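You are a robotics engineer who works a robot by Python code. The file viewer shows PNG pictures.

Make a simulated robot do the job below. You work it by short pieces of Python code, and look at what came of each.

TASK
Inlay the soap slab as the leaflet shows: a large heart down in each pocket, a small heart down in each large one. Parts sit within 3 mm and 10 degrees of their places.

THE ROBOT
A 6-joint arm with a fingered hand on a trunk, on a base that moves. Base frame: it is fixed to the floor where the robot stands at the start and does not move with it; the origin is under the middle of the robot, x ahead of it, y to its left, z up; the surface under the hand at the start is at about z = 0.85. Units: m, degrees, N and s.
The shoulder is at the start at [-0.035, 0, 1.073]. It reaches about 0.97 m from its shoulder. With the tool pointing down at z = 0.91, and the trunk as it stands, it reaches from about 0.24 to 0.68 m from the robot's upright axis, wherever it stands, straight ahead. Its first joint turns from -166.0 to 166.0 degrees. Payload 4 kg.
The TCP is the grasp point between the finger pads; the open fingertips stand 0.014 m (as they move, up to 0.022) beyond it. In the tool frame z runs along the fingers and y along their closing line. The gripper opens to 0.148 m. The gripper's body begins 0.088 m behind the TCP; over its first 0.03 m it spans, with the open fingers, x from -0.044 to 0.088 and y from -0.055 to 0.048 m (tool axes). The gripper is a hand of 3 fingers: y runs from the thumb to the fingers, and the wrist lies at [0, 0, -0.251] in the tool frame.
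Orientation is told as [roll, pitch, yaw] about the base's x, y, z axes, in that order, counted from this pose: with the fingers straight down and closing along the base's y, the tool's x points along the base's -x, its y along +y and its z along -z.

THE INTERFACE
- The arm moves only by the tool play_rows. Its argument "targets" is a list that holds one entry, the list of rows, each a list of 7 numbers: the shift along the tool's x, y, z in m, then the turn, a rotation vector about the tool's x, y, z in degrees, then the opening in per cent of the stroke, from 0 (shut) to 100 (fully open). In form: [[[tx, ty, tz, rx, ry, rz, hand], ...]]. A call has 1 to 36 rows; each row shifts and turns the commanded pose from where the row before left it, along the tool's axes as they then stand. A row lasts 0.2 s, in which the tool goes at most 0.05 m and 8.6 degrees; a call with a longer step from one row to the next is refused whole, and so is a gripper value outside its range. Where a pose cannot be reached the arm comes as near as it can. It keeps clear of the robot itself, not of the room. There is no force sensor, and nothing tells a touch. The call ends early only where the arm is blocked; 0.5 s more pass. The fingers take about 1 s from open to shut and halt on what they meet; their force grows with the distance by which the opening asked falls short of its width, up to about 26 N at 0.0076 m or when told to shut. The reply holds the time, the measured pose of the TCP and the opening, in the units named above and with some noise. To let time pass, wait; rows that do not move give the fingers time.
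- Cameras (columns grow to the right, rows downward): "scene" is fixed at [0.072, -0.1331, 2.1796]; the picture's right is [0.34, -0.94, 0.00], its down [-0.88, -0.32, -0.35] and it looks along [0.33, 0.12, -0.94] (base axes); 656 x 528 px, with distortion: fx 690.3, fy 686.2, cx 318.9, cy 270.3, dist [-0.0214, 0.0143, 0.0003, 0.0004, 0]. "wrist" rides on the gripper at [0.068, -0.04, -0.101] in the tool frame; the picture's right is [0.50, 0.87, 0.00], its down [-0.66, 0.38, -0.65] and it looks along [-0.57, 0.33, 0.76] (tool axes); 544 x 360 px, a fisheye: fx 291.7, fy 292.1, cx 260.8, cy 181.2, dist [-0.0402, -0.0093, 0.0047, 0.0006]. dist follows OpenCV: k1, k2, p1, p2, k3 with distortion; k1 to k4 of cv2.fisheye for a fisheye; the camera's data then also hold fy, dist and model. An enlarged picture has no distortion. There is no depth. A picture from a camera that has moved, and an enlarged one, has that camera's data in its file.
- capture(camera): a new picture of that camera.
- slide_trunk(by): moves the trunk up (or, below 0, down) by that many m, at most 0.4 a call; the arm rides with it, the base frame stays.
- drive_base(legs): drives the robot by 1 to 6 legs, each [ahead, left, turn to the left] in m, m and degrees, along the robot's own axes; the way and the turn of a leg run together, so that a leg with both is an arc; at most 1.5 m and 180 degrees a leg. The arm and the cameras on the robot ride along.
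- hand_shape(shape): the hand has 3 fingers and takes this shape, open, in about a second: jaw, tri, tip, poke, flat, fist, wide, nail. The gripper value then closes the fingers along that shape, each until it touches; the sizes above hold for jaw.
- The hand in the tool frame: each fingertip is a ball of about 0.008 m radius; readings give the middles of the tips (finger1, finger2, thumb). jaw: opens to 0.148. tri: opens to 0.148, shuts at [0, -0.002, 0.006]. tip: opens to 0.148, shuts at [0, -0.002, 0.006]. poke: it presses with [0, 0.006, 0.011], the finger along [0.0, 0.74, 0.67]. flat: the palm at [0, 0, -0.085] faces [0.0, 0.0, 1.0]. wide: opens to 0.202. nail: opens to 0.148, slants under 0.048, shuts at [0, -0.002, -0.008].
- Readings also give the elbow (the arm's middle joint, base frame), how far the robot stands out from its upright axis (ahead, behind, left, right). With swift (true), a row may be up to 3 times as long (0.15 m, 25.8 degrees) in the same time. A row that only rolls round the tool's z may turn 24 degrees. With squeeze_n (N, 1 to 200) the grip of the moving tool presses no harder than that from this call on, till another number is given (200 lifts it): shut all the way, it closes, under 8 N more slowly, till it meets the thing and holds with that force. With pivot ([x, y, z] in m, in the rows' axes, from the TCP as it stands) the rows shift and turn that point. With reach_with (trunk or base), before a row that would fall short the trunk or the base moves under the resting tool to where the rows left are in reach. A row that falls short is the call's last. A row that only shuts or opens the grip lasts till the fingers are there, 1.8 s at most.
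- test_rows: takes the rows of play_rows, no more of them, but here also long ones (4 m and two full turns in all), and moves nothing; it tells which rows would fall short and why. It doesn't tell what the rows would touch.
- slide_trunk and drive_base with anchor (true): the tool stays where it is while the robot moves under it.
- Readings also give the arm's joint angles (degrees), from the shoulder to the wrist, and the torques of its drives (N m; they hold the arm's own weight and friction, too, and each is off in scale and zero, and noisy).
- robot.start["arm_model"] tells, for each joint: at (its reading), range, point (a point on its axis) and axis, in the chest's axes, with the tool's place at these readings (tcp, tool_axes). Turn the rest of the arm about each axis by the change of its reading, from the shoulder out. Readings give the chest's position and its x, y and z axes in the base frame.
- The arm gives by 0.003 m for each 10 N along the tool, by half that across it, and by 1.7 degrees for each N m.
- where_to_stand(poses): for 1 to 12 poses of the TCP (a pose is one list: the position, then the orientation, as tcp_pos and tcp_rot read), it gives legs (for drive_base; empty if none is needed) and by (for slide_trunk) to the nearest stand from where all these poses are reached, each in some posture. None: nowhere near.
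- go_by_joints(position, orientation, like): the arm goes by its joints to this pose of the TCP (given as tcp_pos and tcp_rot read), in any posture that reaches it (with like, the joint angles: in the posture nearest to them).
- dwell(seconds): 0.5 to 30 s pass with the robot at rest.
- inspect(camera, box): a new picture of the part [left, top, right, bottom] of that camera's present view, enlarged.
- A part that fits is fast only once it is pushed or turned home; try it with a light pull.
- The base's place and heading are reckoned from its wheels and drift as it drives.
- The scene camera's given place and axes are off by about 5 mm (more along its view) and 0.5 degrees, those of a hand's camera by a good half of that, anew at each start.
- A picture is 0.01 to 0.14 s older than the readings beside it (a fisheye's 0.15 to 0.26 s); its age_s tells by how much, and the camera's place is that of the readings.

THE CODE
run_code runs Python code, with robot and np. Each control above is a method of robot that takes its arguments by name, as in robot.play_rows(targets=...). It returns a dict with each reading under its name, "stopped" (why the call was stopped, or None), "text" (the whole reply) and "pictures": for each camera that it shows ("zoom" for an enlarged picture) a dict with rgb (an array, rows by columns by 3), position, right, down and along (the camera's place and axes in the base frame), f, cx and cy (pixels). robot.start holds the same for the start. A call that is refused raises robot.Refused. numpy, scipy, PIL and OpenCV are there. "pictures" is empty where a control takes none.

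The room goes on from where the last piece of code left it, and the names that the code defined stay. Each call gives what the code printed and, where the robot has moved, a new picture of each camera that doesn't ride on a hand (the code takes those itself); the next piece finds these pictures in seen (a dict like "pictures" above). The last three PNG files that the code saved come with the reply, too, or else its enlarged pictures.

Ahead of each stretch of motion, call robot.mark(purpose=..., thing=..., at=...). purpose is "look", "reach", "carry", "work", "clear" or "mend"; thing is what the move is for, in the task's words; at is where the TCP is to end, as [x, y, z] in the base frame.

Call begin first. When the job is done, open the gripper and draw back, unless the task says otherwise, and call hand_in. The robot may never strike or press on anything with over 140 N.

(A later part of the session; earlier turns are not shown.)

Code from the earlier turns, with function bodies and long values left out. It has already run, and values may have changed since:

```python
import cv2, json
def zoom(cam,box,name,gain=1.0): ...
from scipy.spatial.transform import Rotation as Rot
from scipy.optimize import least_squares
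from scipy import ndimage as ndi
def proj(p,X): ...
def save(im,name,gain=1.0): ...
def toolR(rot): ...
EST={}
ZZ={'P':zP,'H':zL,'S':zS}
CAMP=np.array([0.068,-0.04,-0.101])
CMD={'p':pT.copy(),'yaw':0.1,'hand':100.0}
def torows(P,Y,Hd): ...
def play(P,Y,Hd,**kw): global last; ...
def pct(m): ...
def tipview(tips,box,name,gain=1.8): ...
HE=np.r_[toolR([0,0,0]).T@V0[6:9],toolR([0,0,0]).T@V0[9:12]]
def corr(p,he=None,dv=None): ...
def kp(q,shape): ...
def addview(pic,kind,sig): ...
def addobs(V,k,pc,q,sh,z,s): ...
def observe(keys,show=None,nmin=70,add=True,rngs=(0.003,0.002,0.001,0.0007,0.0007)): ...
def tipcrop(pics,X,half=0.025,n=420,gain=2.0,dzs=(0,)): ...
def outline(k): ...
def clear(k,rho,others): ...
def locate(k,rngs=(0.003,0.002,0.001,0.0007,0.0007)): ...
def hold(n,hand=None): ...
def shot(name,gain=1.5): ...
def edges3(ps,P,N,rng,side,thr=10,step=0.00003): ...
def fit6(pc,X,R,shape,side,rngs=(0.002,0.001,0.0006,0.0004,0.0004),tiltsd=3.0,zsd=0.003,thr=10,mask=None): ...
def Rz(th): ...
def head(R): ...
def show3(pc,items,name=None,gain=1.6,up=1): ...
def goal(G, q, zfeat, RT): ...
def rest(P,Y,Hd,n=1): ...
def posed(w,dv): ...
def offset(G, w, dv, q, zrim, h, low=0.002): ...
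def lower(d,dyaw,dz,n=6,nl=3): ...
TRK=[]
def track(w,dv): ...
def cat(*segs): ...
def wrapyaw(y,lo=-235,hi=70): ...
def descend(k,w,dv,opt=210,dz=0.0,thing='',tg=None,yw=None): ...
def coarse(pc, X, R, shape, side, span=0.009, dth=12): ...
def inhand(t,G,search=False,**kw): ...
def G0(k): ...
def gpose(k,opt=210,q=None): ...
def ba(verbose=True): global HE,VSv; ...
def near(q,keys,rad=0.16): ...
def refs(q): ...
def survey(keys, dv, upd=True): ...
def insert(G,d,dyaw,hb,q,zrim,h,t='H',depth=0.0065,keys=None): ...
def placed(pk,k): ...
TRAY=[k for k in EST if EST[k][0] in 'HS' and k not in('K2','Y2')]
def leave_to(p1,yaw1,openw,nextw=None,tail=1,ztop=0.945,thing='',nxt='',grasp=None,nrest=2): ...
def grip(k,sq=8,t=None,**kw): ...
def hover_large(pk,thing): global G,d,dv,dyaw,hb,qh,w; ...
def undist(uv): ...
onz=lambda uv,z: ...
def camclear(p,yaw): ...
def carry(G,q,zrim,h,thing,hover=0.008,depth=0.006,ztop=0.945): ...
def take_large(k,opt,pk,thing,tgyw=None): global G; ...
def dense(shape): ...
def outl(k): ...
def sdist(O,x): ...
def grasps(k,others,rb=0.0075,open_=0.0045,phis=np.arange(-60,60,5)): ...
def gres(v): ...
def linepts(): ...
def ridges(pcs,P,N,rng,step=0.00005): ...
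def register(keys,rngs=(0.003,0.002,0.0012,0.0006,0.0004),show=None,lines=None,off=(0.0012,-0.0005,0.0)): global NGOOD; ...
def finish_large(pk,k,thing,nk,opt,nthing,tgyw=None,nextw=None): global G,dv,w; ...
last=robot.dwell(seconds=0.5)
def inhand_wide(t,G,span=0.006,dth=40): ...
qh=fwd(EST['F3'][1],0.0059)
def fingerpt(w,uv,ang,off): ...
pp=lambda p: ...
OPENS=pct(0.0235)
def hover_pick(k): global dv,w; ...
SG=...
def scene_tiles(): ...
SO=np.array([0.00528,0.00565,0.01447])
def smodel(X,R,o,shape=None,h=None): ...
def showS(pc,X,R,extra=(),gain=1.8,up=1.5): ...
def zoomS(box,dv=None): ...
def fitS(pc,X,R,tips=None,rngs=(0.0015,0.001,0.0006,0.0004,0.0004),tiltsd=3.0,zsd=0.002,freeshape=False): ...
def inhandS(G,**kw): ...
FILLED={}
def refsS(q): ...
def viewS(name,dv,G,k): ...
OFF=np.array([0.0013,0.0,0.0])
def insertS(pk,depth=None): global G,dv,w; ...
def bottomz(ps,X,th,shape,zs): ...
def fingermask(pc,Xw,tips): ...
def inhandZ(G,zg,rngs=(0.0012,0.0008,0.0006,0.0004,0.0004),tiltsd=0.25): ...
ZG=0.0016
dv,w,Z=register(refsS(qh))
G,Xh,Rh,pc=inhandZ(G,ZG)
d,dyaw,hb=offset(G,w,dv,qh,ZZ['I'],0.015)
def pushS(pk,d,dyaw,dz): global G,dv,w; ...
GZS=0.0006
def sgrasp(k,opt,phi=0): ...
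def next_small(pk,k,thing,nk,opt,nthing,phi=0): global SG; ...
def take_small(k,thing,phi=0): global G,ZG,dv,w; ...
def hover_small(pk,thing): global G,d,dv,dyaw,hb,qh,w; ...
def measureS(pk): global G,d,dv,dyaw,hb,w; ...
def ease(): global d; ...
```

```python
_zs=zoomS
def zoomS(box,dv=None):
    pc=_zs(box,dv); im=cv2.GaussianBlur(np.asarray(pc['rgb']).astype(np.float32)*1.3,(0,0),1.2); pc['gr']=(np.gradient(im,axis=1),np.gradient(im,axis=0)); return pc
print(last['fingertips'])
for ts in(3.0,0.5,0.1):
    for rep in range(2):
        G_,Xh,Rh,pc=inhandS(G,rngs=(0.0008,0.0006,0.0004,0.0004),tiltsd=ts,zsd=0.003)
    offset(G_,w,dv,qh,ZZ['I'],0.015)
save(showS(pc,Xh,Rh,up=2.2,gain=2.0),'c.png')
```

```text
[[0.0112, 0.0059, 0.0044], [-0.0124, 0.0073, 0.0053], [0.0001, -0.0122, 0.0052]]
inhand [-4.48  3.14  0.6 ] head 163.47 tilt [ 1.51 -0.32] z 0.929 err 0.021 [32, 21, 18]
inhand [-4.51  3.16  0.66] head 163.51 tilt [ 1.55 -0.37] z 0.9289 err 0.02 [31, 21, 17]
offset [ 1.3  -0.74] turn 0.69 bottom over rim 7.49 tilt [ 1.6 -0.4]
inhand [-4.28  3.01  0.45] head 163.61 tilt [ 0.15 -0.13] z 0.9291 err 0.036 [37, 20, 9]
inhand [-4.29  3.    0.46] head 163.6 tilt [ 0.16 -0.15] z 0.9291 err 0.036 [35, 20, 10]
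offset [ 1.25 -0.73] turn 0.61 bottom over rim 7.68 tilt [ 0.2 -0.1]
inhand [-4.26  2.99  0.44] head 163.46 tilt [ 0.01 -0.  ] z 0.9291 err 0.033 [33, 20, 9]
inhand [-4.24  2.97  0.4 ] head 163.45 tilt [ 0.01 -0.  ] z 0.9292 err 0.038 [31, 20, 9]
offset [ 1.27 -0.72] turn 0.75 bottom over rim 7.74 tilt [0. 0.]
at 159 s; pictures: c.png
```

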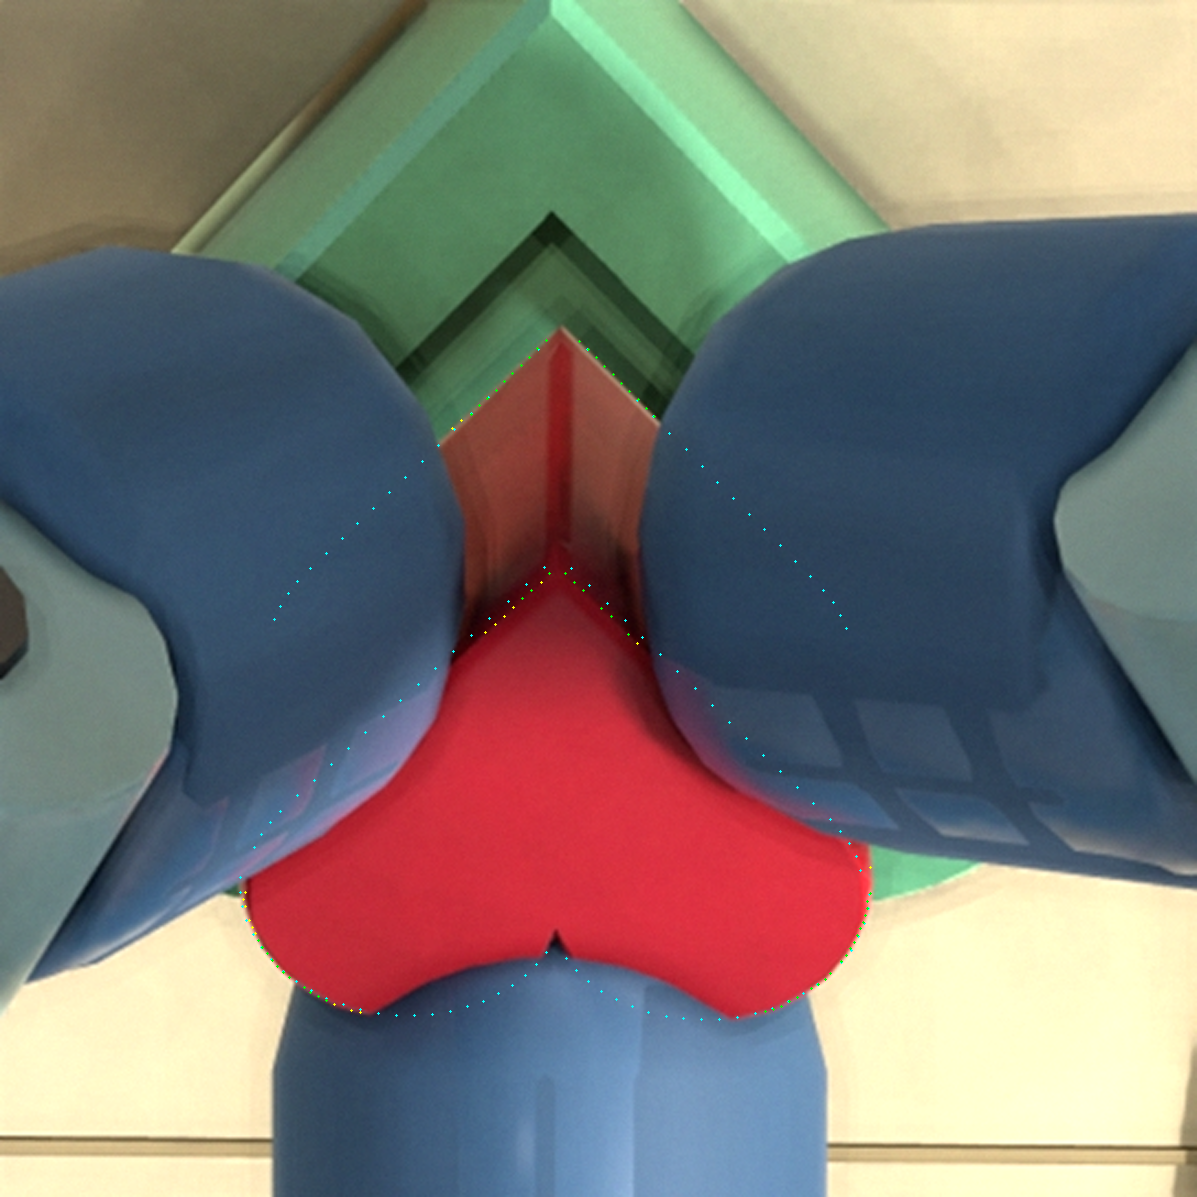

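```python
def inhandZ(G,zg,rngs=(0.0012,0.0008,0.0006,0.0004,0.0004),tiltsd=0.5,free=True):
    o=CAMP+HE[:3]
    if free:
        G,Xh,Rh,pc=inhandS(G,rngs=rngs,zsd=0.002,tiltsd=tiltsd); zf=G[0][2]
        zg=0.5*(zg+zf) if abs(zf-zg)<0.0014 else zf; rngs=(0.0005,0.0004)
    X0=o+(G[0]-o)*(zg-o[2])/(G[0][2]-o[2])
    return inhandS((X0,G[1]),rngs=rngs,zsd=0.00001,tiltsd=tiltsd)
ZG-=0.00045
G,Xh,Rh,pc=inhandZ(G,ZG); d,dyaw,hb=offset(G,w,dv,qh,ZZ['I'],0.015)
def approachS(pk):
    ease(); play(*rest(*lower(d,0.8*dyaw,hb-0.0008,n=4,nl=3),n=2)); measureS(pk)
def depthS(): return float(np.clip(0.0026+G[0][2],0.003,0.0042))
def seatS(pk):
    approachS(pk)
    if np.linalg.norm(d[:2])<0.0005 and abs(dyaw)<1.5:
        return pushS(pk,0.5*d,0.5*dyaw,hb+depthS())
    print('NOT CENTRED'); return None
ok=seatS('N1')
```

```text
inhand [-4.3   3.02  0.47] head 163.53 tilt [ 0.27 -0.08] z 0.9291 err 0.042 [36, 20, 17]
inhand [-4.39  3.07  0.61] head 163.56 tilt [ 0.3 -0.1] z 0.929 err 0.04 [34, 20, 17]
offset [ 1.16 -0.7 ] turn 0.64 bottom over rim 7.53 tilt [ 0.3 -0.1]
shift [ 1.4  -0.62  0.  ]
t 160.4 rows 6 stopped None cmd [0.5199 0.2941 0.9227] -45.3 tcp [0.5206, 0.2924, 0.9247] [0.1, -0.1, -45.2] grip 0.0128
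inhand [-4.07  2.87  0.14] head 164.28 tilt [ 0.15 -0.12] z 0.9241 err 0.029 [39, 22, 13]
inhand [-4.28  2.99  0.44] head 164.3 tilt [ 0.34 -0.13] z 0.9238 err 0.035 [31, 22, 14]
reg dv [ 0.28  0.02 -0.7 ] [-0.02 -0.    0.01] {'iN1': (23, 0.03), 'iN2': (63, 0.03), 'iN3': (120, 0.02), 'lines': (33, 0.03)}
true-cmd [0.55 0.02 0.85] 0.01 rp [-0.04  0.04]
offset [-0.78  0.72] turn -0.06 bottom over rim 1.85 tilt [ 0.3 -0.1]
NOT CENTRED
at 160 s; pictures: scene, c.png, a.png
```

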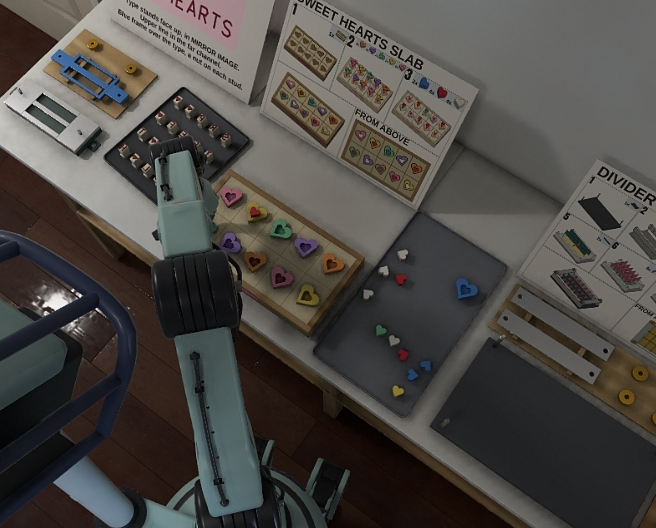

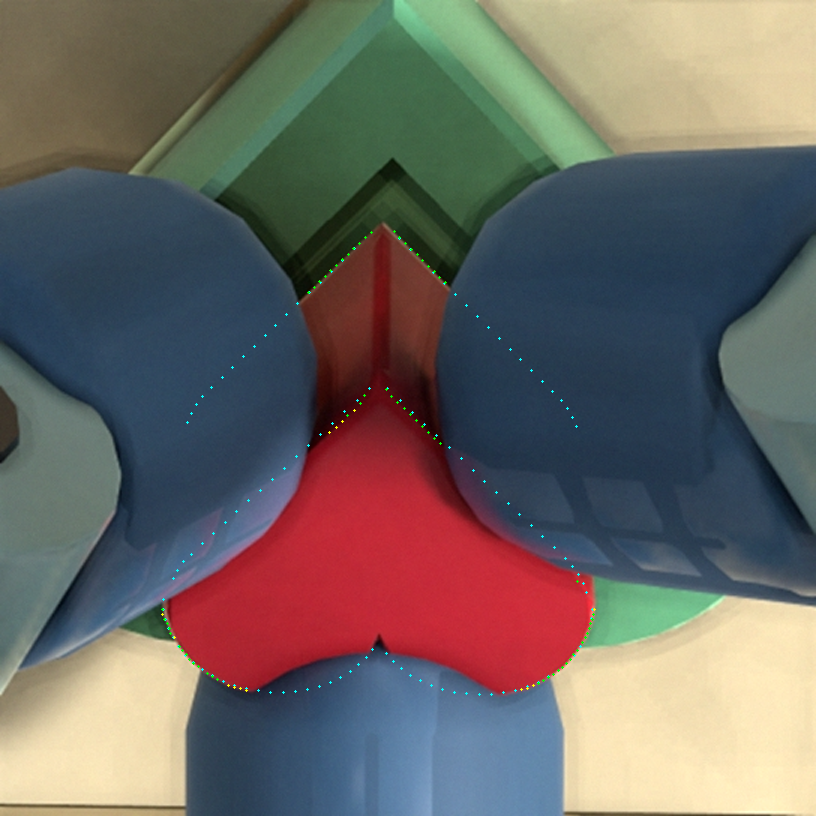

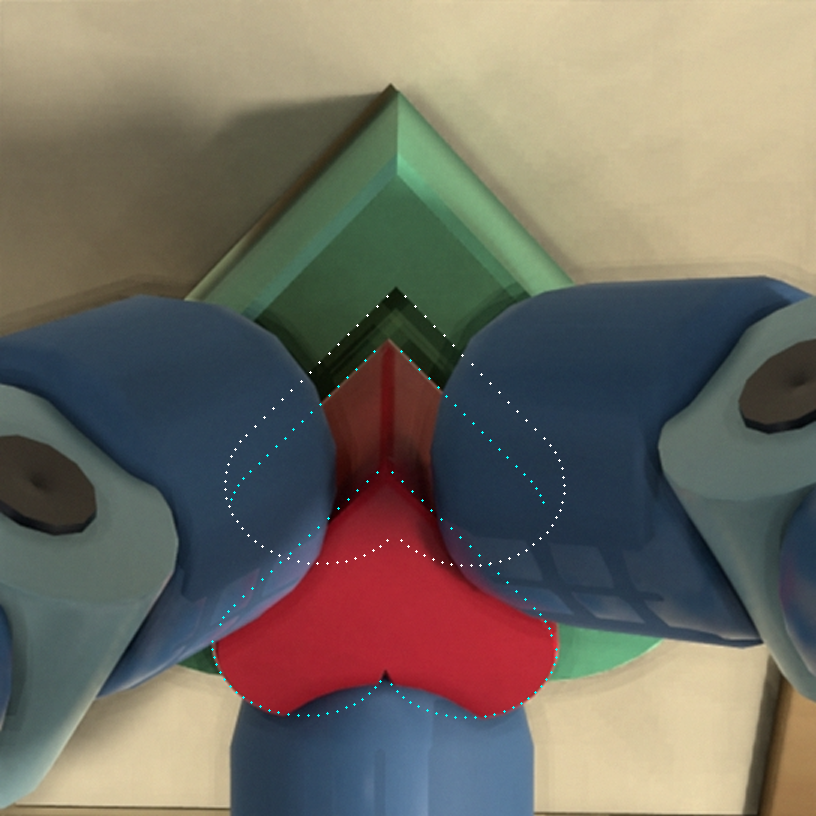

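```python
def seatS(pk,first=True):
    global d
    if first: approachS(pk)
    for it in range(2):
        if np.linalg.norm(d[:2])<0.0005 and abs(dyaw)<1.5: break
        play(*rest(*lower(0.85*d,0.7*dyaw,max(hb-0.0005,0),n=2,nl=2),n=2)); measureS(pk)
    if np.linalg.norm(d[:2])<0.0006 and abs(dyaw)<1.5: return pushS(pk,0.5*d,0.5*dyaw,hb+depthS())
    print('NOT CENTRED'); return None
ok=seatS('N1',first=False)
```

```text
t 161.3 rows 4 stopped None cmd [0.5192 0.2947 0.9213] -45.3 tcp [0.5201, 0.2934, 0.9229] [0.1, -0.1, -45.2] grip 0.0128
inhand [-4.05  2.86  0.12] head 164.34 tilt [ 0.15 -0.11] z 0.9224 err 0.033 [37, 22, 11]
inhand [-4.25  2.97  0.43] head 164.43 tilt [ 0.24 -0.19] z 0.9221 err 0.034 [34, 22, 13]
reg dv [-0.62 -0.27 -0.46] [ 0.02 -0.02  0.03] {'iN1': (19, 0.01), 'iN2': (59, 0.03), 'iN3': (120, 0.03), 'lines': (32, 0.02)}
true-cmd [0.94 0.04 0.79] 0.05 rp [-0.04  0.07]
offset [-0.5   0.06] turn -0.2 bottom over rim 0.45 tilt [ 0.2 -0.2]
t 162.2 rows 4 stopped None cmd [0.5188 0.2948 0.9213] -45.4 tcp [0.5203, 0.2947, 0.9216] [0.1, -0.1, -45.2] grip 0.0128
inhand [-4.08  2.89  0.16] head 164.44 tilt [ 0.12 -0.12] z 0.9218 err 0.028 [41, 22, 12]
inhand [-4.28  2.99  0.45] head 164.43 tilt [ 0.27 -0.15] z 0.9215 err 0.036 [37, 22, 13]
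reg dv [-0.09 -0.21  0.09] [ 0.06 -0.04  0.12] {'iN1': (20, 0.02), 'iN2': (57, 0.02), 'iN3': (120, 0.03), 'lines': (33, 0.02)}
true-cmd [0.94 0.8  0.73] 0.2 rp [-0.02  0.08]
offset [-0.11 -0.75] turn -0.29 bottom over rim 0.37 tilt [ 0.2 -0.2]
NOT CENTRED
at 162 s; pictures: scene, c.png, a.png
```

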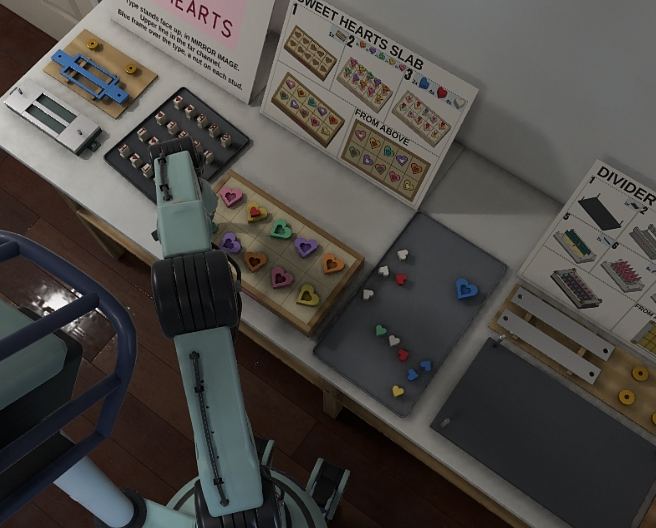

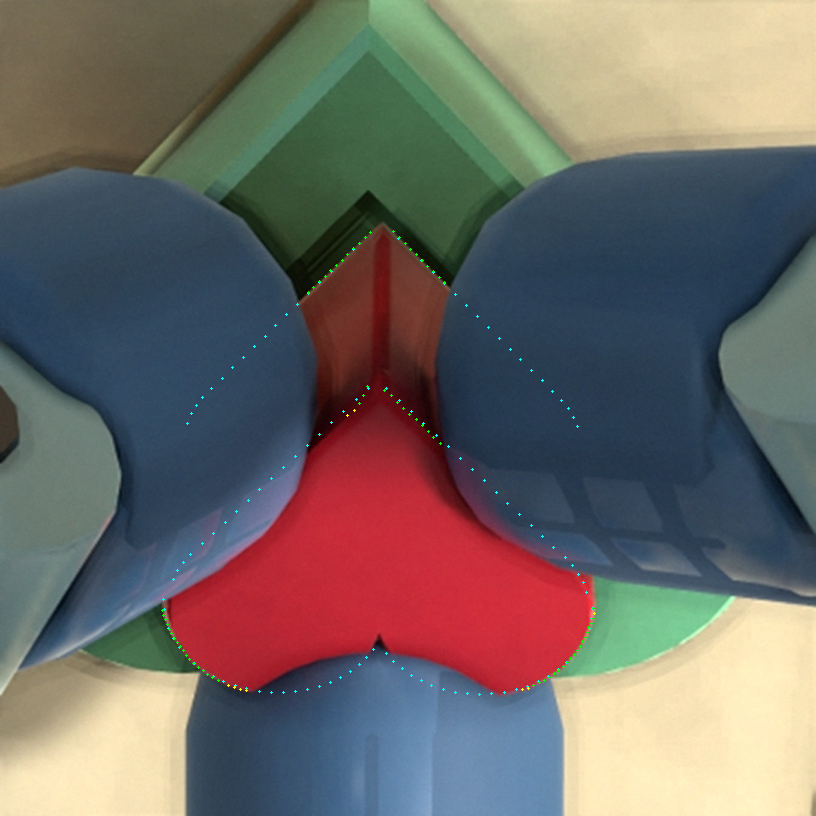

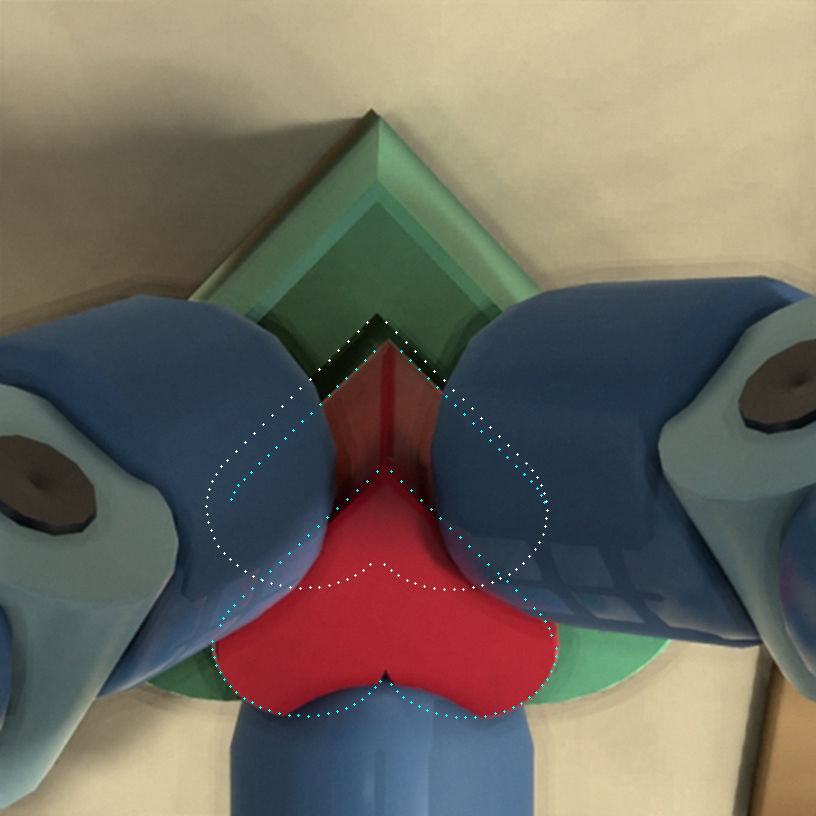

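```python
ok=pushS('N1',np.array([-0.00005,-0.00045,0]),-0.1,hb+depthS())
```

```text
t 163.3 rows 5 stopped None cmd [0.5188 0.2943 0.9179] -45.5 tcp [0.519, 0.2938, 0.9188] [0.0, -0.1, -45.2] grip 0.0128
inhand [-4.22  2.95  0.31] head 164.12 tilt [ 0.15 -0.11] z 0.9186 err 0.034 [42, 18, 13]
inhand [-4.38  3.04  0.53] head 164.0 tilt [ 0.3  -0.09] z 0.9183 err 0.039 [39, 18, 17]
reg dv [ 0.28  0.55 -0.44] [0.05 0.02 0.07] {'iF1': (5, 0.09), 'iN1': (13, 0.12), 'iN2': (44, 0.02), 'iN3': (120, 0.03), 'lines': (35, 0.03)}
true-cmd [ 0.32 -0.01  0.53] 0.3 rp [-0.02  0.05]
offset [0.48 0.56] turn 0.19 bottom over rim -3.32 tilt [ 0.3 -0.1]
torque change [-0.1  -0.13] OK
at 163 s; pictures: scene, a.png
```

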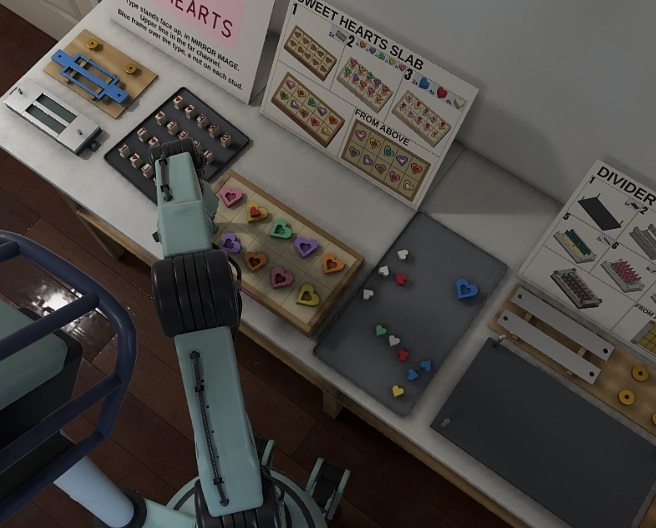

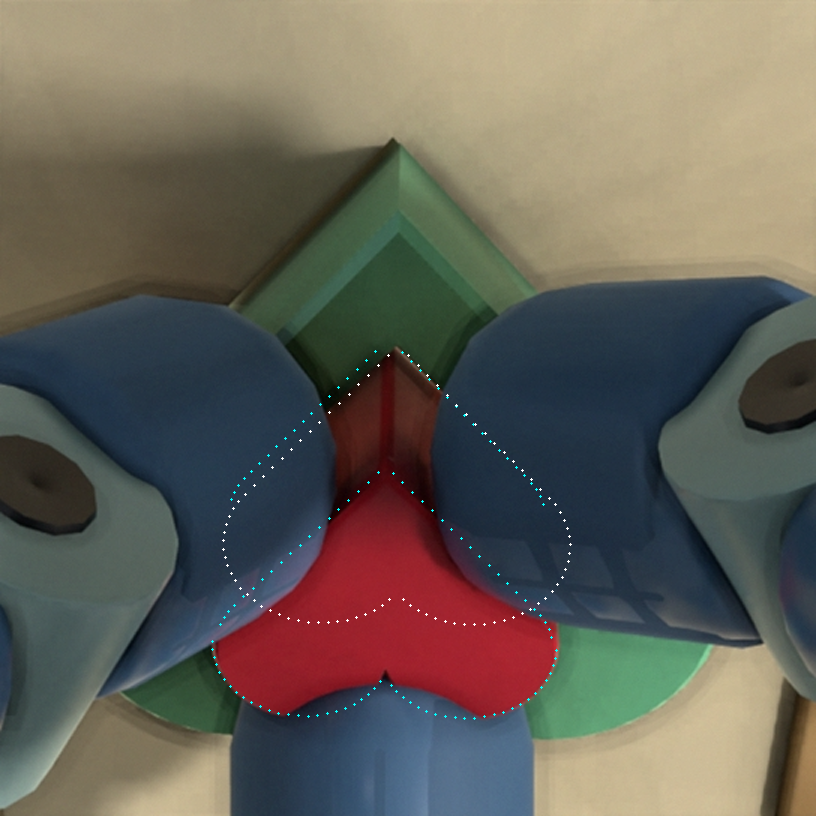

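```python
def feat(p,yaw):
    c,s=np.cos(np.radians(yaw)),np.sin(np.radians(yaw)); u=(p[0]-0.53)*5; v=(p[1]-0.15)*5
    return np.array([[1,0,c,-s,u,v,0,0],[0,1,s,c,0,0,u,v]])
def fitmean(pr=False):
    global EC
    T=[t for t in TRK[1:] if t[0][1]>0.0]
    A=np.vstack([feat(t[0],t[1]) for t in T]); b=np.concatenate([t[2][:2] for t in T])
    EC=np.linalg.solve(A.T@A+np.diag([0,0,0.3,0.3,1,1,1,1]),A.T@b); r=(b-A@EC).reshape(-1,2)
    if pr: print(np.round(EC*1e3,2),r.std(0)*1e3,np.round(r*1e3,1).tolist())
def emean(p,yaw): return feat(p,yaw)@EC
fitmean(True)
next_small('N1','sR3','small red heart','sR4',330,'small red heart')
```

```text
[ 1.77  0.23 -0.33 -0.75  0.24 -0.35 -0.03 -0.17] [0.50380822 0.56926351] [[-0.0, 0.4], [0.6, 0.0], [0.4, 0.0], [-0.7, -0.1], [0.7, -0.8], [-0.1, -0.5], [-0.1, -1.1], [-0.2, -0.5], [1.2, -0.4], [0.6, -0.4], [0.1, 0.5], [0.1, 0.6], [0.9, -0.1], [-0.1, 0.4], [0.5, -0.4], [-0.3, -0.5], [0.1, 0.2], [-0.5, 0.2], [-0.5, -0.7], [-0.1, -1.1], [-0.8, 0.7], [-0.6, 0.9], [0.0, 0.2], [-0.9, 1.0], [-0.2, 0.2], [0.2, 0.2], [0.2, 1.0], [-0.4, 0.2]]
sR4 0 c [ 3.2 -0. ] rho 15.3 ang [-24.  12. -12.] clear [(22.2, 'sW4'), (15.0, 'sB2'), (14.3, 'sW4')] res 0.0
(array([ 0.4165142 , -0.16587624,  0.87183943]), np.float64(-27.17074482077419), np.float64(15.646281752523967))
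t 164.6 rows 1 stopped None cmd [0.5188 0.2943 0.9179] -45.5 tcp [0.519, 0.2938, 0.9188] [0.1, -0.1, -45.2] grip 0.0234
[[0.0169, 0.0107, 0.0066], [-0.0163, 0.0086, 0.006], [0.0002, -0.0194, 0.0058]]
t 168.5 rows 19 stopped None cmd [ 0.4152 -0.1659  0.9038] -27.2 tcp [0.4166, -0.1669, 0.9035] [0.2, -0.2, -27.0] grip 0.024
[[0.0169, 0.0107, 0.0066], [-0.017, 0.0103, 0.0056], [0.0001, -0.0204, 0.0066]]
reg dv [ 0.74 -1.83  0.16] [0.1  0.2  0.03] {'sg': (50, 0.04), 'sW4': (69, 0.04), 'sR4': (64, 0.13), 'sB1': (69, 0.13), 'sB2': (79, 0.11)}
true-cmd [ 0.99 -0.73  0.16] 0.16 rp [0.08 0.07]
at 169 s; pictures: scene, b.png
```

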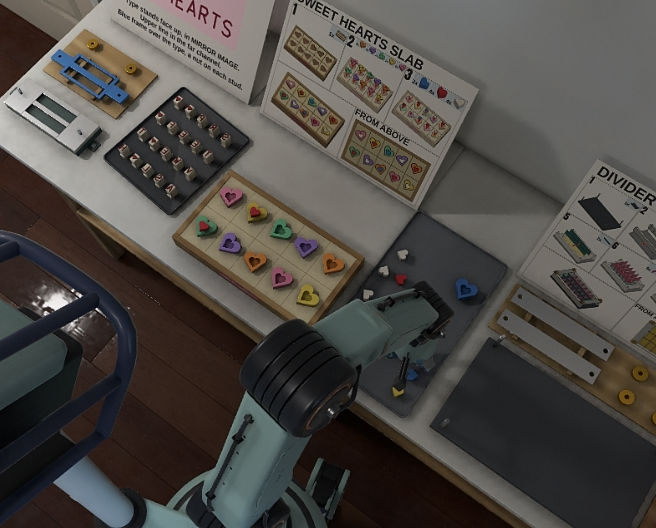

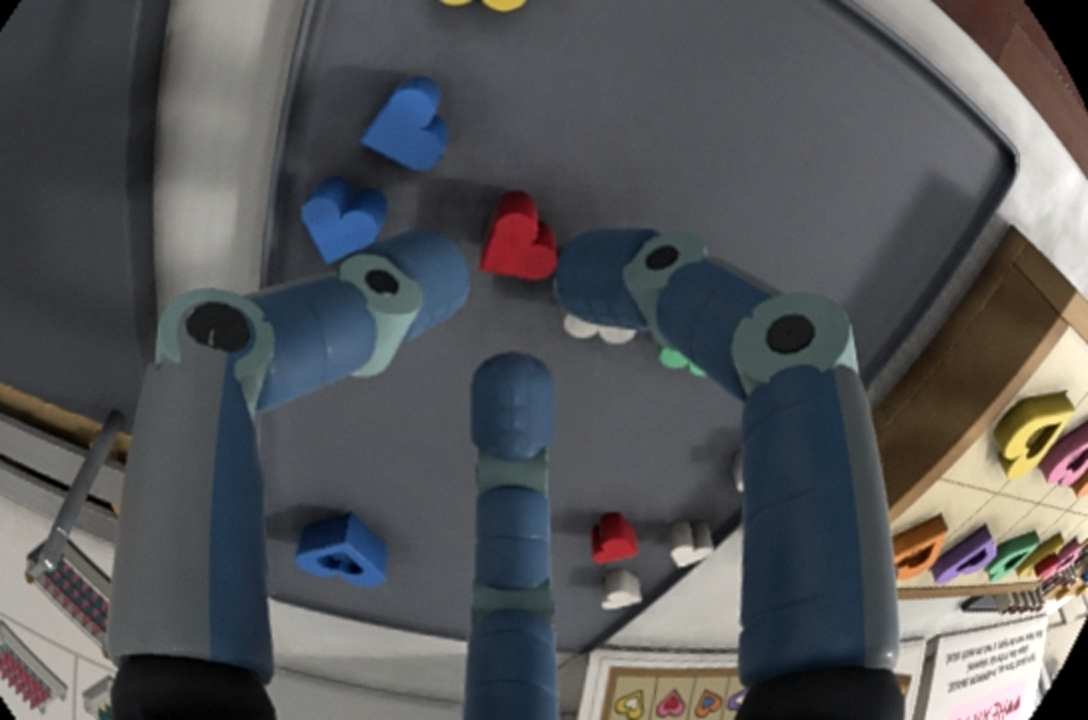

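```python
ok=take_small('sR4','small red heart'); print(ok)
G_,Xh,Rh,pc=inhandS(G,rngs=(0.0006,0.0004),tiltsd=3); save(showS(pc,Xh,Rh,up=2.2,gain=2.0),'b.png')
```

```text
descend [  0.3   0.7 -32.2] -0.16
t 170.0 rows 5 stopped None cmd [ 0.4155 -0.1651  0.8717] -27.3 tcp [0.4156, -0.1655, 0.872] [0.1, -0.2, -27.0] grip 0.024
t 171.0 rows 1 stopped None cmd [ 0.4155 -0.1651  0.8717] -27.3 tcp [0.4157, -0.1655, 0.872] [0.1, -0.2, -27.0] grip 0.0135
rho [13.7 11.9 13.8] z [0.0058 0.0045 0.0054]
reg dv [ 1.96 -1.75 -0.65] [0.03 0.11 0.01] {'sg': (58, 0.04), 'sW4': (101, 0.07), 'sB1': (35, 0.16), 'sB2': (78, 0.06)}
true-cmd [ 2.05 -0.82  0.16] 0.27 rp [ 0.13 -0.05]
zg 0.6
inhand [3.16 1.3  0.35] head -58.25 tilt [ 0.21 -0.01] z 0.8721 err 0.03 [39, 28, 16]
inhand [3.09 1.36 0.47] head -58.2 tilt [0.22 0.  ] z 0.872 err 0.029 [40, 22, 16]
True
inhand [3.11 1.43 0.34] head -59.08 tilt [0.85 0.72] z 0.8721 err 0.015 [40, 26, 20]
at 171 s; pictures: scene, b.png
```

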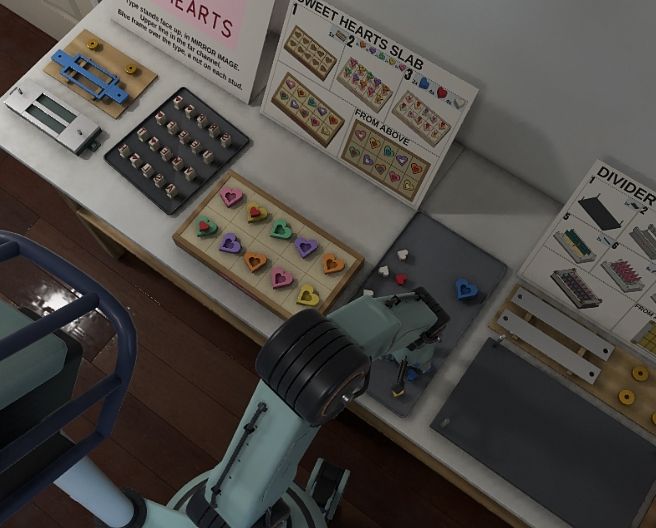

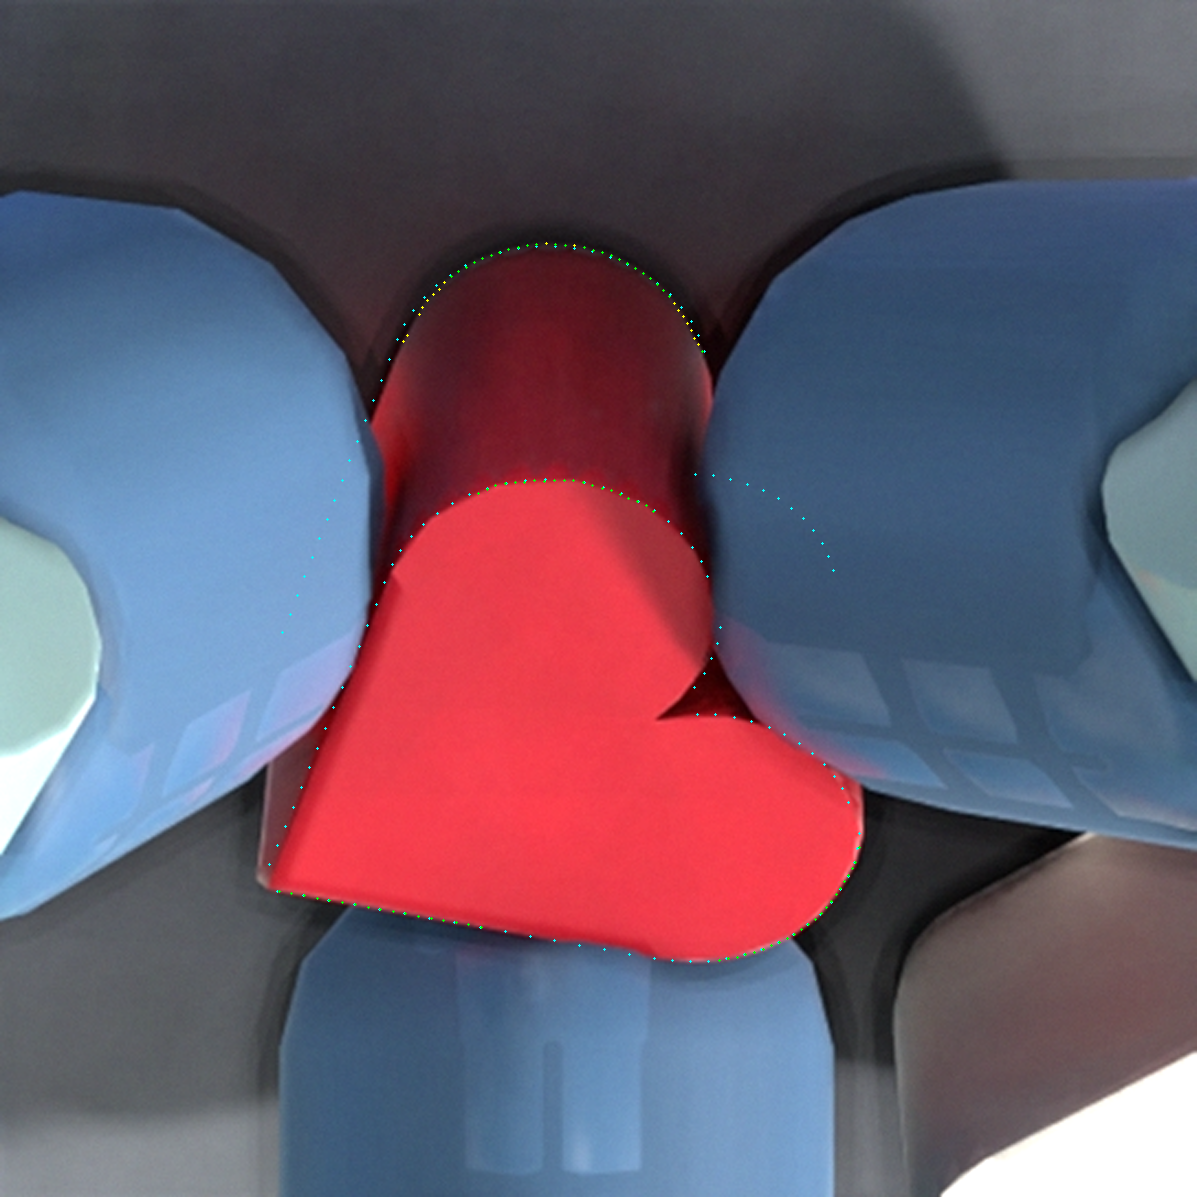

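```python
_sm=smodel
def smodel(X,R,o,shape=None,h=None):
    M,NN,kind,idx=_sm(X,R,o,shape,h); shape=SO if shape is None else shape
    v=(o-X)@R-[shape[2],0,0]; n1=np.array([0.668,0.744,0]); n2=n1*[1,-1,1]
    if (v@n1)*(v@n2)<0:
        zz=-np.linspace(0.001,0.013,40); M=np.vstack([M,np.c_[np.full(40,shape[2]-0.00003),np.zeros(40),zz]]); NN=np.vstack([NN,np.tile([1.,0,0],(40,1))]); kind=np.r_[kind,np.full(40,3)]; idx=np.r_[idx,np.zeros(40,int)]
    return M,NN,kind,idx
def fitS(pc,X,R,tips=None,rngs=(0.0015,0.001,0.0006,0.0004,0.0004),tiltsd=3.0,zsd=0.002):
    X=np.array(X,float); R=np.array(R); o=pc['position']; z0=X[2]
    gx,gy=pc['gr']; ppm=pc['f']/((X-o)@pc['along'])
    for rng in rngs:
        M,NN,kind,idx=smodel(X,R,o); Xw=M@R.T+X; T=np.cross([0,0,1.],NN); T[kind==3]=[0,0,1]; T=T@R.T
        u=proj(pc,Xw); t=proj(pc,Xw+1e-4*T)-u; t/=np.linalg.norm(t,axis=1,keepdims=True); n=np.stack([t[:,1],-t[:,0]],1)
        s=np.arange(-rng*ppm,rng*ppm+0.1,0.5); U=u[:,None,:]+s[None,:,None]*n[:,None,:]
        mc=lambda a:np.stack([ndi.map_coordinates(a[...,c],[U[...,1],U[...,0]],order=1,mode='constant') for c in range(3)],-1)
        GX,GY=mc(gx),mc(gy); gn=np.linalg.norm(GX*n[:,None,0,None]+GY*n[:,None,1,None],axis=-1); gt=np.linalg.norm(GX*t[:,None,0,None]+GY*t[:,None,1,None],axis=-1)
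        sc=np.where(gt<0.35*gn,gn,0)*np.exp(-0.5*(s/(rng*ppm*0.9))**2); j=sc.argmax(1); i=np.arange(len(j))
        good=(sc[i,j]>np.where(kind==2,1.2,2.0))&(j>0)&(j<len(s)-1)&~fingermask(pc,Xw,tips)
        jj=j.clip(1,len(s)-2); a,b,c=gn[i,jj-1],gn[i,jj],gn[i,jj+1]; good&=(b>=a-0.3)&(b>=c-0.3); sub=np.clip(0.5*(a-c)/(a-2*b+c-1e-9),-1,1)
        E=u+(s[jj]+0.5*sub)[:,None]*n; wgt=np.where(kind==2,0.3,1.0); fs=max(0.06,rng*150)
        def res(v):
            Rn=Rot.from_rotvec(v[3:6]*1e-2).as_matrix()@R; Xn=X+v[:3]*1e-3
            r=(((proj(pc,M@Rn.T+Xn)-E)*n).sum(1)/ppm*1e3*wgt)[good]
            return np.r_[np.sign(r)*fs*np.sqrt(np.log1p((r/fs)**2)),0.15*np.degrees(Rn[:2,2])/tiltsd,0.15*(Xn[2]-z0)/zsd]
        sol=least_squares(res,np.zeros(6)); v=sol.x
        R=Rot.from_rotvec(v[3:6]*1e-2).as_matrix()@R; X=X+v[:3]*1e-3
    f=np.abs(sol.fun[:-3]); cnt=[int(((f<0.06)&(kind[good]==c)).sum()) for c in range(4)]
    pc['E']=E[good]; pc['Egood']=f<0.06
    return X,R,float(np.median(f)),cnt
G_,Xh,Rh,pc=inhandS(G,rngs=(0.0006,0.0004,0.0004),tiltsd=0.5)
def hover_small(pk,thing):
    global G,qh,ZG,OFF
    qh=EST['i'+pk][1]; fitmean()
    tgt,dy=goal(G,qh,0.93,toolR([0,0,CMD['yaw']])); OFF=np.r_[emean(tgt,CMD['yaw']+dy),0.0003]
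    carry(G,qh,ZZ['I'],0.015,thing,hover=0.005,depth=0.004,ztop=0.948)
    ZG-=0.0004; OFF=np.array([0.0014,-0.0005,0.0])
    measureS(pk)
def ease():
    global d
    e=TRK[-1][2][:2]-emean(CMD['p'],CMD['yaw']); d=d.copy(); d[:2]+=0.55*e; print('dev',np.round(e*1e3,2),'shift',np.round(d*1e3,2))
hover_small('N4','small red heart')
```

```text
inhand [3.18 1.29 0.32] head -58.2 tilt [ 0.19 -0.  ] z 0.8722 err 0.03 [41, 28, 15, 0]
t 176.3 rows 26 stopped None cmd [0.4675 0.1084 0.9264] -164.2 tcp [0.4692, 0.106, 0.9285] [-0.3, -0.1, -164.1] grip 0.0136
inhand [ 3.    1.8  -0.72] head 164.69 tilt [-0.24 -0.1 ] z 0.9283 err 0.036 [32, 26, 17, 5]
inhand [ 2.67  1.99 -0.26] head 164.62 tilt [-0.11 -0.08] z 0.9279 err 0.031 [33, 12, 18, 6]
reg dv [-1.59  1.45 -0.75] [-0.17 -0.06  0.02] {'iF4': (120, 0.02), 'iF5': (119, 0.04), 'iN3': (117, 0.03), 'iN4': (43, 0.05), 'iN5': (120, 0.03), 'lines': (52, 0.04)}
true-cmd [ 1.83 -0.04  0.46] 0.06 rp [-0.17 -0.04]
offset [0.25 1.86] turn 0.07 bottom over rim 5.89 tilt [-0.2  0.1]
at 176 s; pictures: scene, c.png, a.png
```

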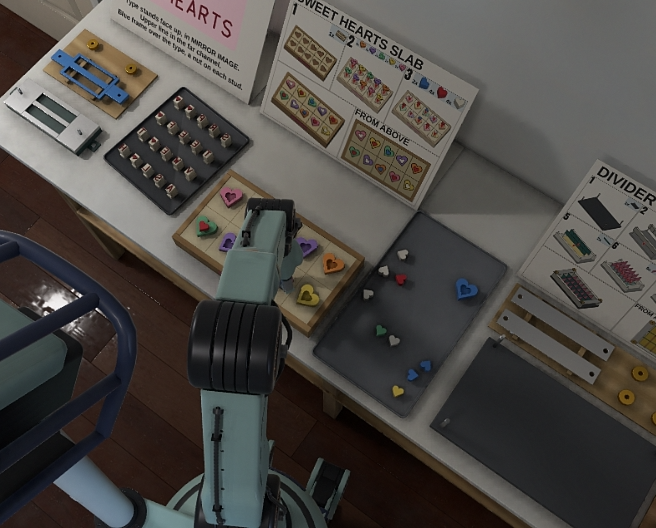

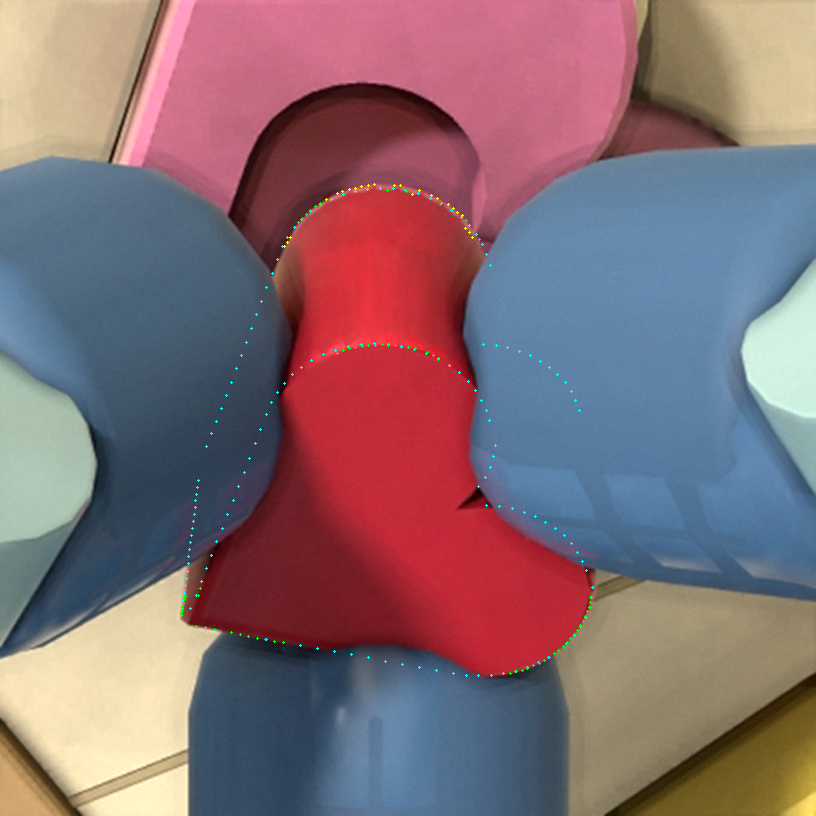

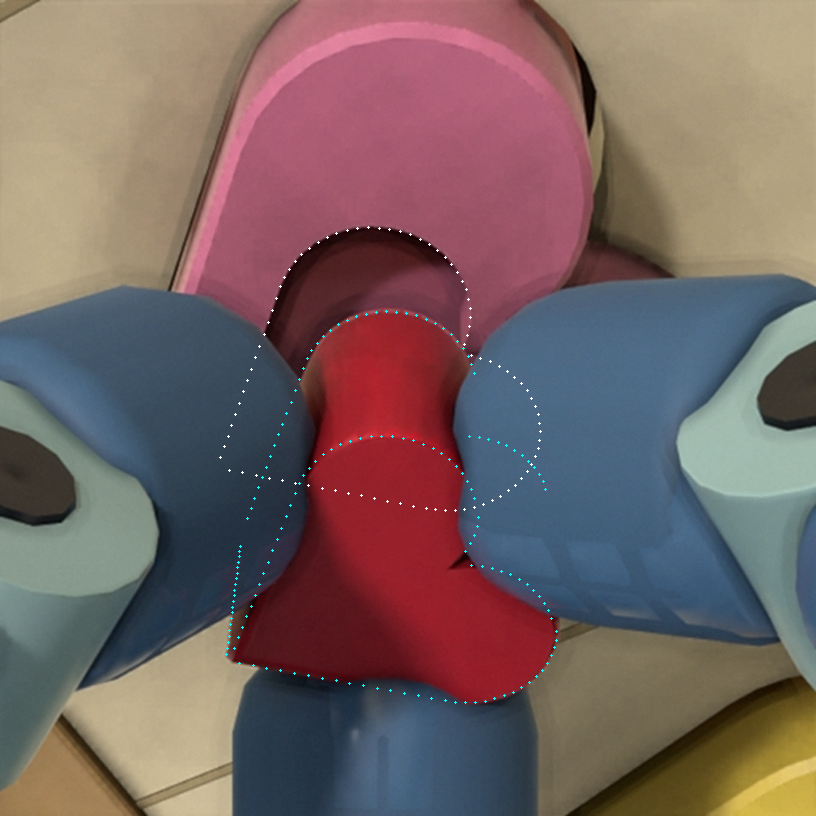

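```python
def seatS(pk):
    ease(); play(*rest(*lower(d,0.8*dyaw,hb-0.0010,n=4,nl=3),n=2)); measureS(pk); d0=d.copy(); ease()
    if np.linalg.norm(d0[:2])>0.0009 and np.linalg.norm(d[:2])>0.0007:
        play(*rest(*lower(d,0.7*dyaw,max(hb-0.0005,0),n=2,nl=2),n=2)); measureS(pk); ease()
    if np.linalg.norm(d[:2])<0.0008 and abs(dyaw)<2: return pushS(pk,d,0.6*dyaw,hb+depthS())
    print('NOT CENTRED'); return None
def pushS(pk,d,dyaw,dz):
    global G,dv,w
    t0=np.array(last['joint torques'])
    n=4; s=np.array([0,0.6,1,1,1]); sz=np.array([0,0.04,0.3,0.8,1.0])
    P=CMD['p']+s[:,None]*d+sz[:,None]*np.array([0,0,-dz])
    play(*rest(P,CMD['yaw']+dyaw*s,np.zeros(5),n=2)); dt=np.array(last['joint torques'])-t0
    G2,Xh,Rh,pc=inhandZ(G,G[0][2],free=False); dv,w,Z=register(refsS(qh)); track(w,dv)
    d2,dy2,hb2=offset(G2,w,dv,qh,ZZ['I'],0.015)
    ok=np.linalg.norm(G2[0]-G[0])<0.0008 and hb2<-0.002 and dt[1]<1.3
    print('torque change',np.round(dt[[1,3]],2),'OK' if ok else 'CHECK'); G=G2; viewS('a.png',dv,G,'i'+pk); return ok
ok=seatS('N4')
```

```text
dev [-0.05 -1.13] shift [0.22 1.24 0.  ]
t 177.6 rows 6 stopped None cmd [0.4677 0.1096 0.9215] -164.1 tcp [0.4678, 0.1087, 0.9227] [0.2, 0.0, -164.0] grip 0.0136
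inhand [ 3.06  1.76 -0.96] head 163.53 tilt [-0.16 -0.16] z 0.9235 err 0.027 [34, 19, 21, 0]
inhand [ 2.74  1.98 -0.38] head 164.47 tilt [-0.11 -0.01] z 0.9229 err 0.035 [31, 7, 19, 4]
reg dv [-0.74  1.13 -0.68] [-0.19 -0.14  0.02] {'iF4': (120, 0.01), 'iF5': (120, 0.03), 'iN3': (116, 0.02), 'iN4': (31, 0.05), 'iN5': (120, 0.03), 'lines': (52, 0.06)}
true-cmd [0.96 0.43 0.35] 0.05 rp [0.37 0.05]
offset [0.81 0.13] turn 0.21 bottom over rim 1.03 tilt [-0.3  0.2]
dev [-0.92 -0.66] shift [ 0.3  -0.24  0.  ]
t 178.9 rows 6 stopped None cmd [0.468  0.1094 0.9175] -164.0 tcp [0.4688, 0.108, 0.9191] [0.2, 0.0, -164.0] grip 0.0136
inhand [ 2.94  1.91 -0.38] head 165.53 tilt [-0.11 -0.32] z 0.9203 err 0.037 [23, 27, 20, 3]
reg dv [-1.48  1.23 -1.99] [-0.19 -0.   -0.01] {'iF4': (120, 0.02), 'iF5': (120, 0.03), 'iN3': (115, 0.03), 'iN4': (26, 0.07), 'iN5': (120, 0.03), 'lines': (53, 0.04)}
true-cmd [0.81 0.65 0.43] -0.08 rp [0.35 0.04]
offset [ 0.53 -0.  ] turn -0.81 bottom over rim -2.92 tilt [-0.1 -0.1]
torque change [-0.23  0.09] OK
at 179 s; pictures: scene, c.png, a.png
```

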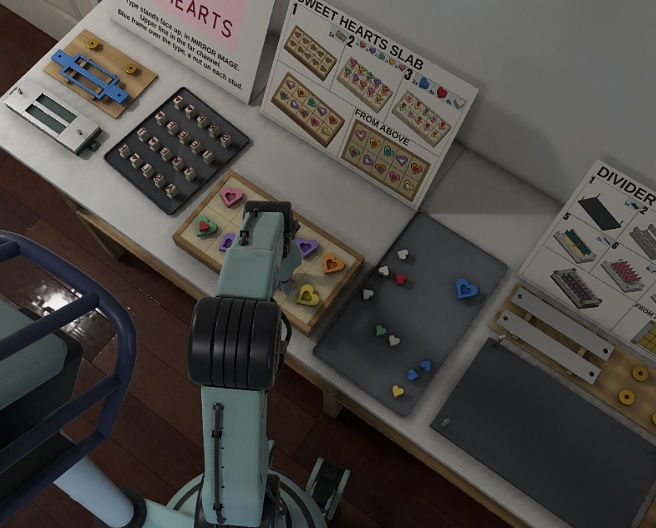

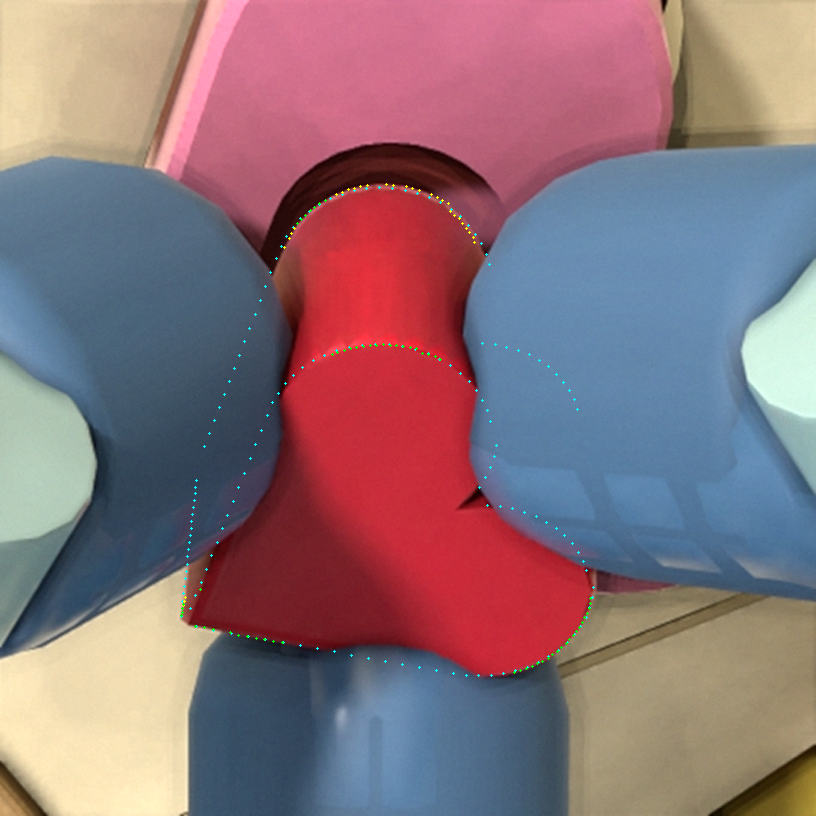

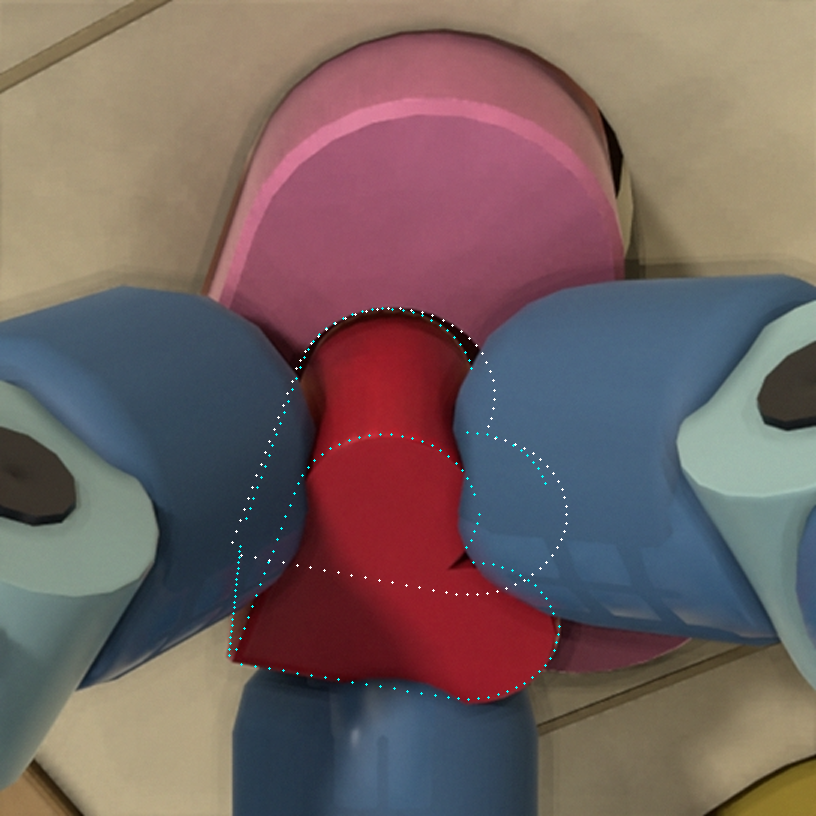

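```python
next_small('N4','sR4','small red heart','sR1',210,'small red heart')
zoom('scene',[190,200,310,300],'a.png',1.7)
```

```text
sR1 0 c [ 3.2 -0. ] rho 15.3 ang [-24.  12. -12.] clear [(45.6, 'sW2'), (22.9, 'sW1'), (18.7, 'sW2')] res 0.0
(array([ 0.56451261, -0.11308576,  0.87183943]), np.float64(-133.87873791165313), np.float64(15.646281222390906))
t 180.0 rows 1 stopped None cmd [0.468  0.1094 0.9175] -164.0 tcp [0.4688, 0.108, 0.9192] [0.2, 0.0, -164.0] grip 0.0228
[[0.0164, 0.009, 0.0062], [-0.0165, 0.0095, 0.0056], [-0.0002, -0.018, 0.0054]]
t 182.8 rows 14 stopped None cmd [ 0.5631 -0.1126  0.9038] -133.9 tcp [0.566, -0.1149, 0.9049] [0.2, -0.1, -133.8] grip 0.0251
[[0.0175, 0.0087, 0.0061], [-0.0172, 0.01, 0.0067], [0.0002, -0.0195, 0.0047]]
reg dv [-1.05  0.2  -1.37] [ 0.15  0.28 -0.22] {'sW1': (95, 0.06), 'sW2': (71, 0.1), 'sR1': (86, 0.07), 'sW3': (107, 0.07)}
true-cmd [ 1.9  -0.29  0.46] -0.13 rp [-0.24 -0.11]
at 183 s; pictures: scene, b.png, a.png
```

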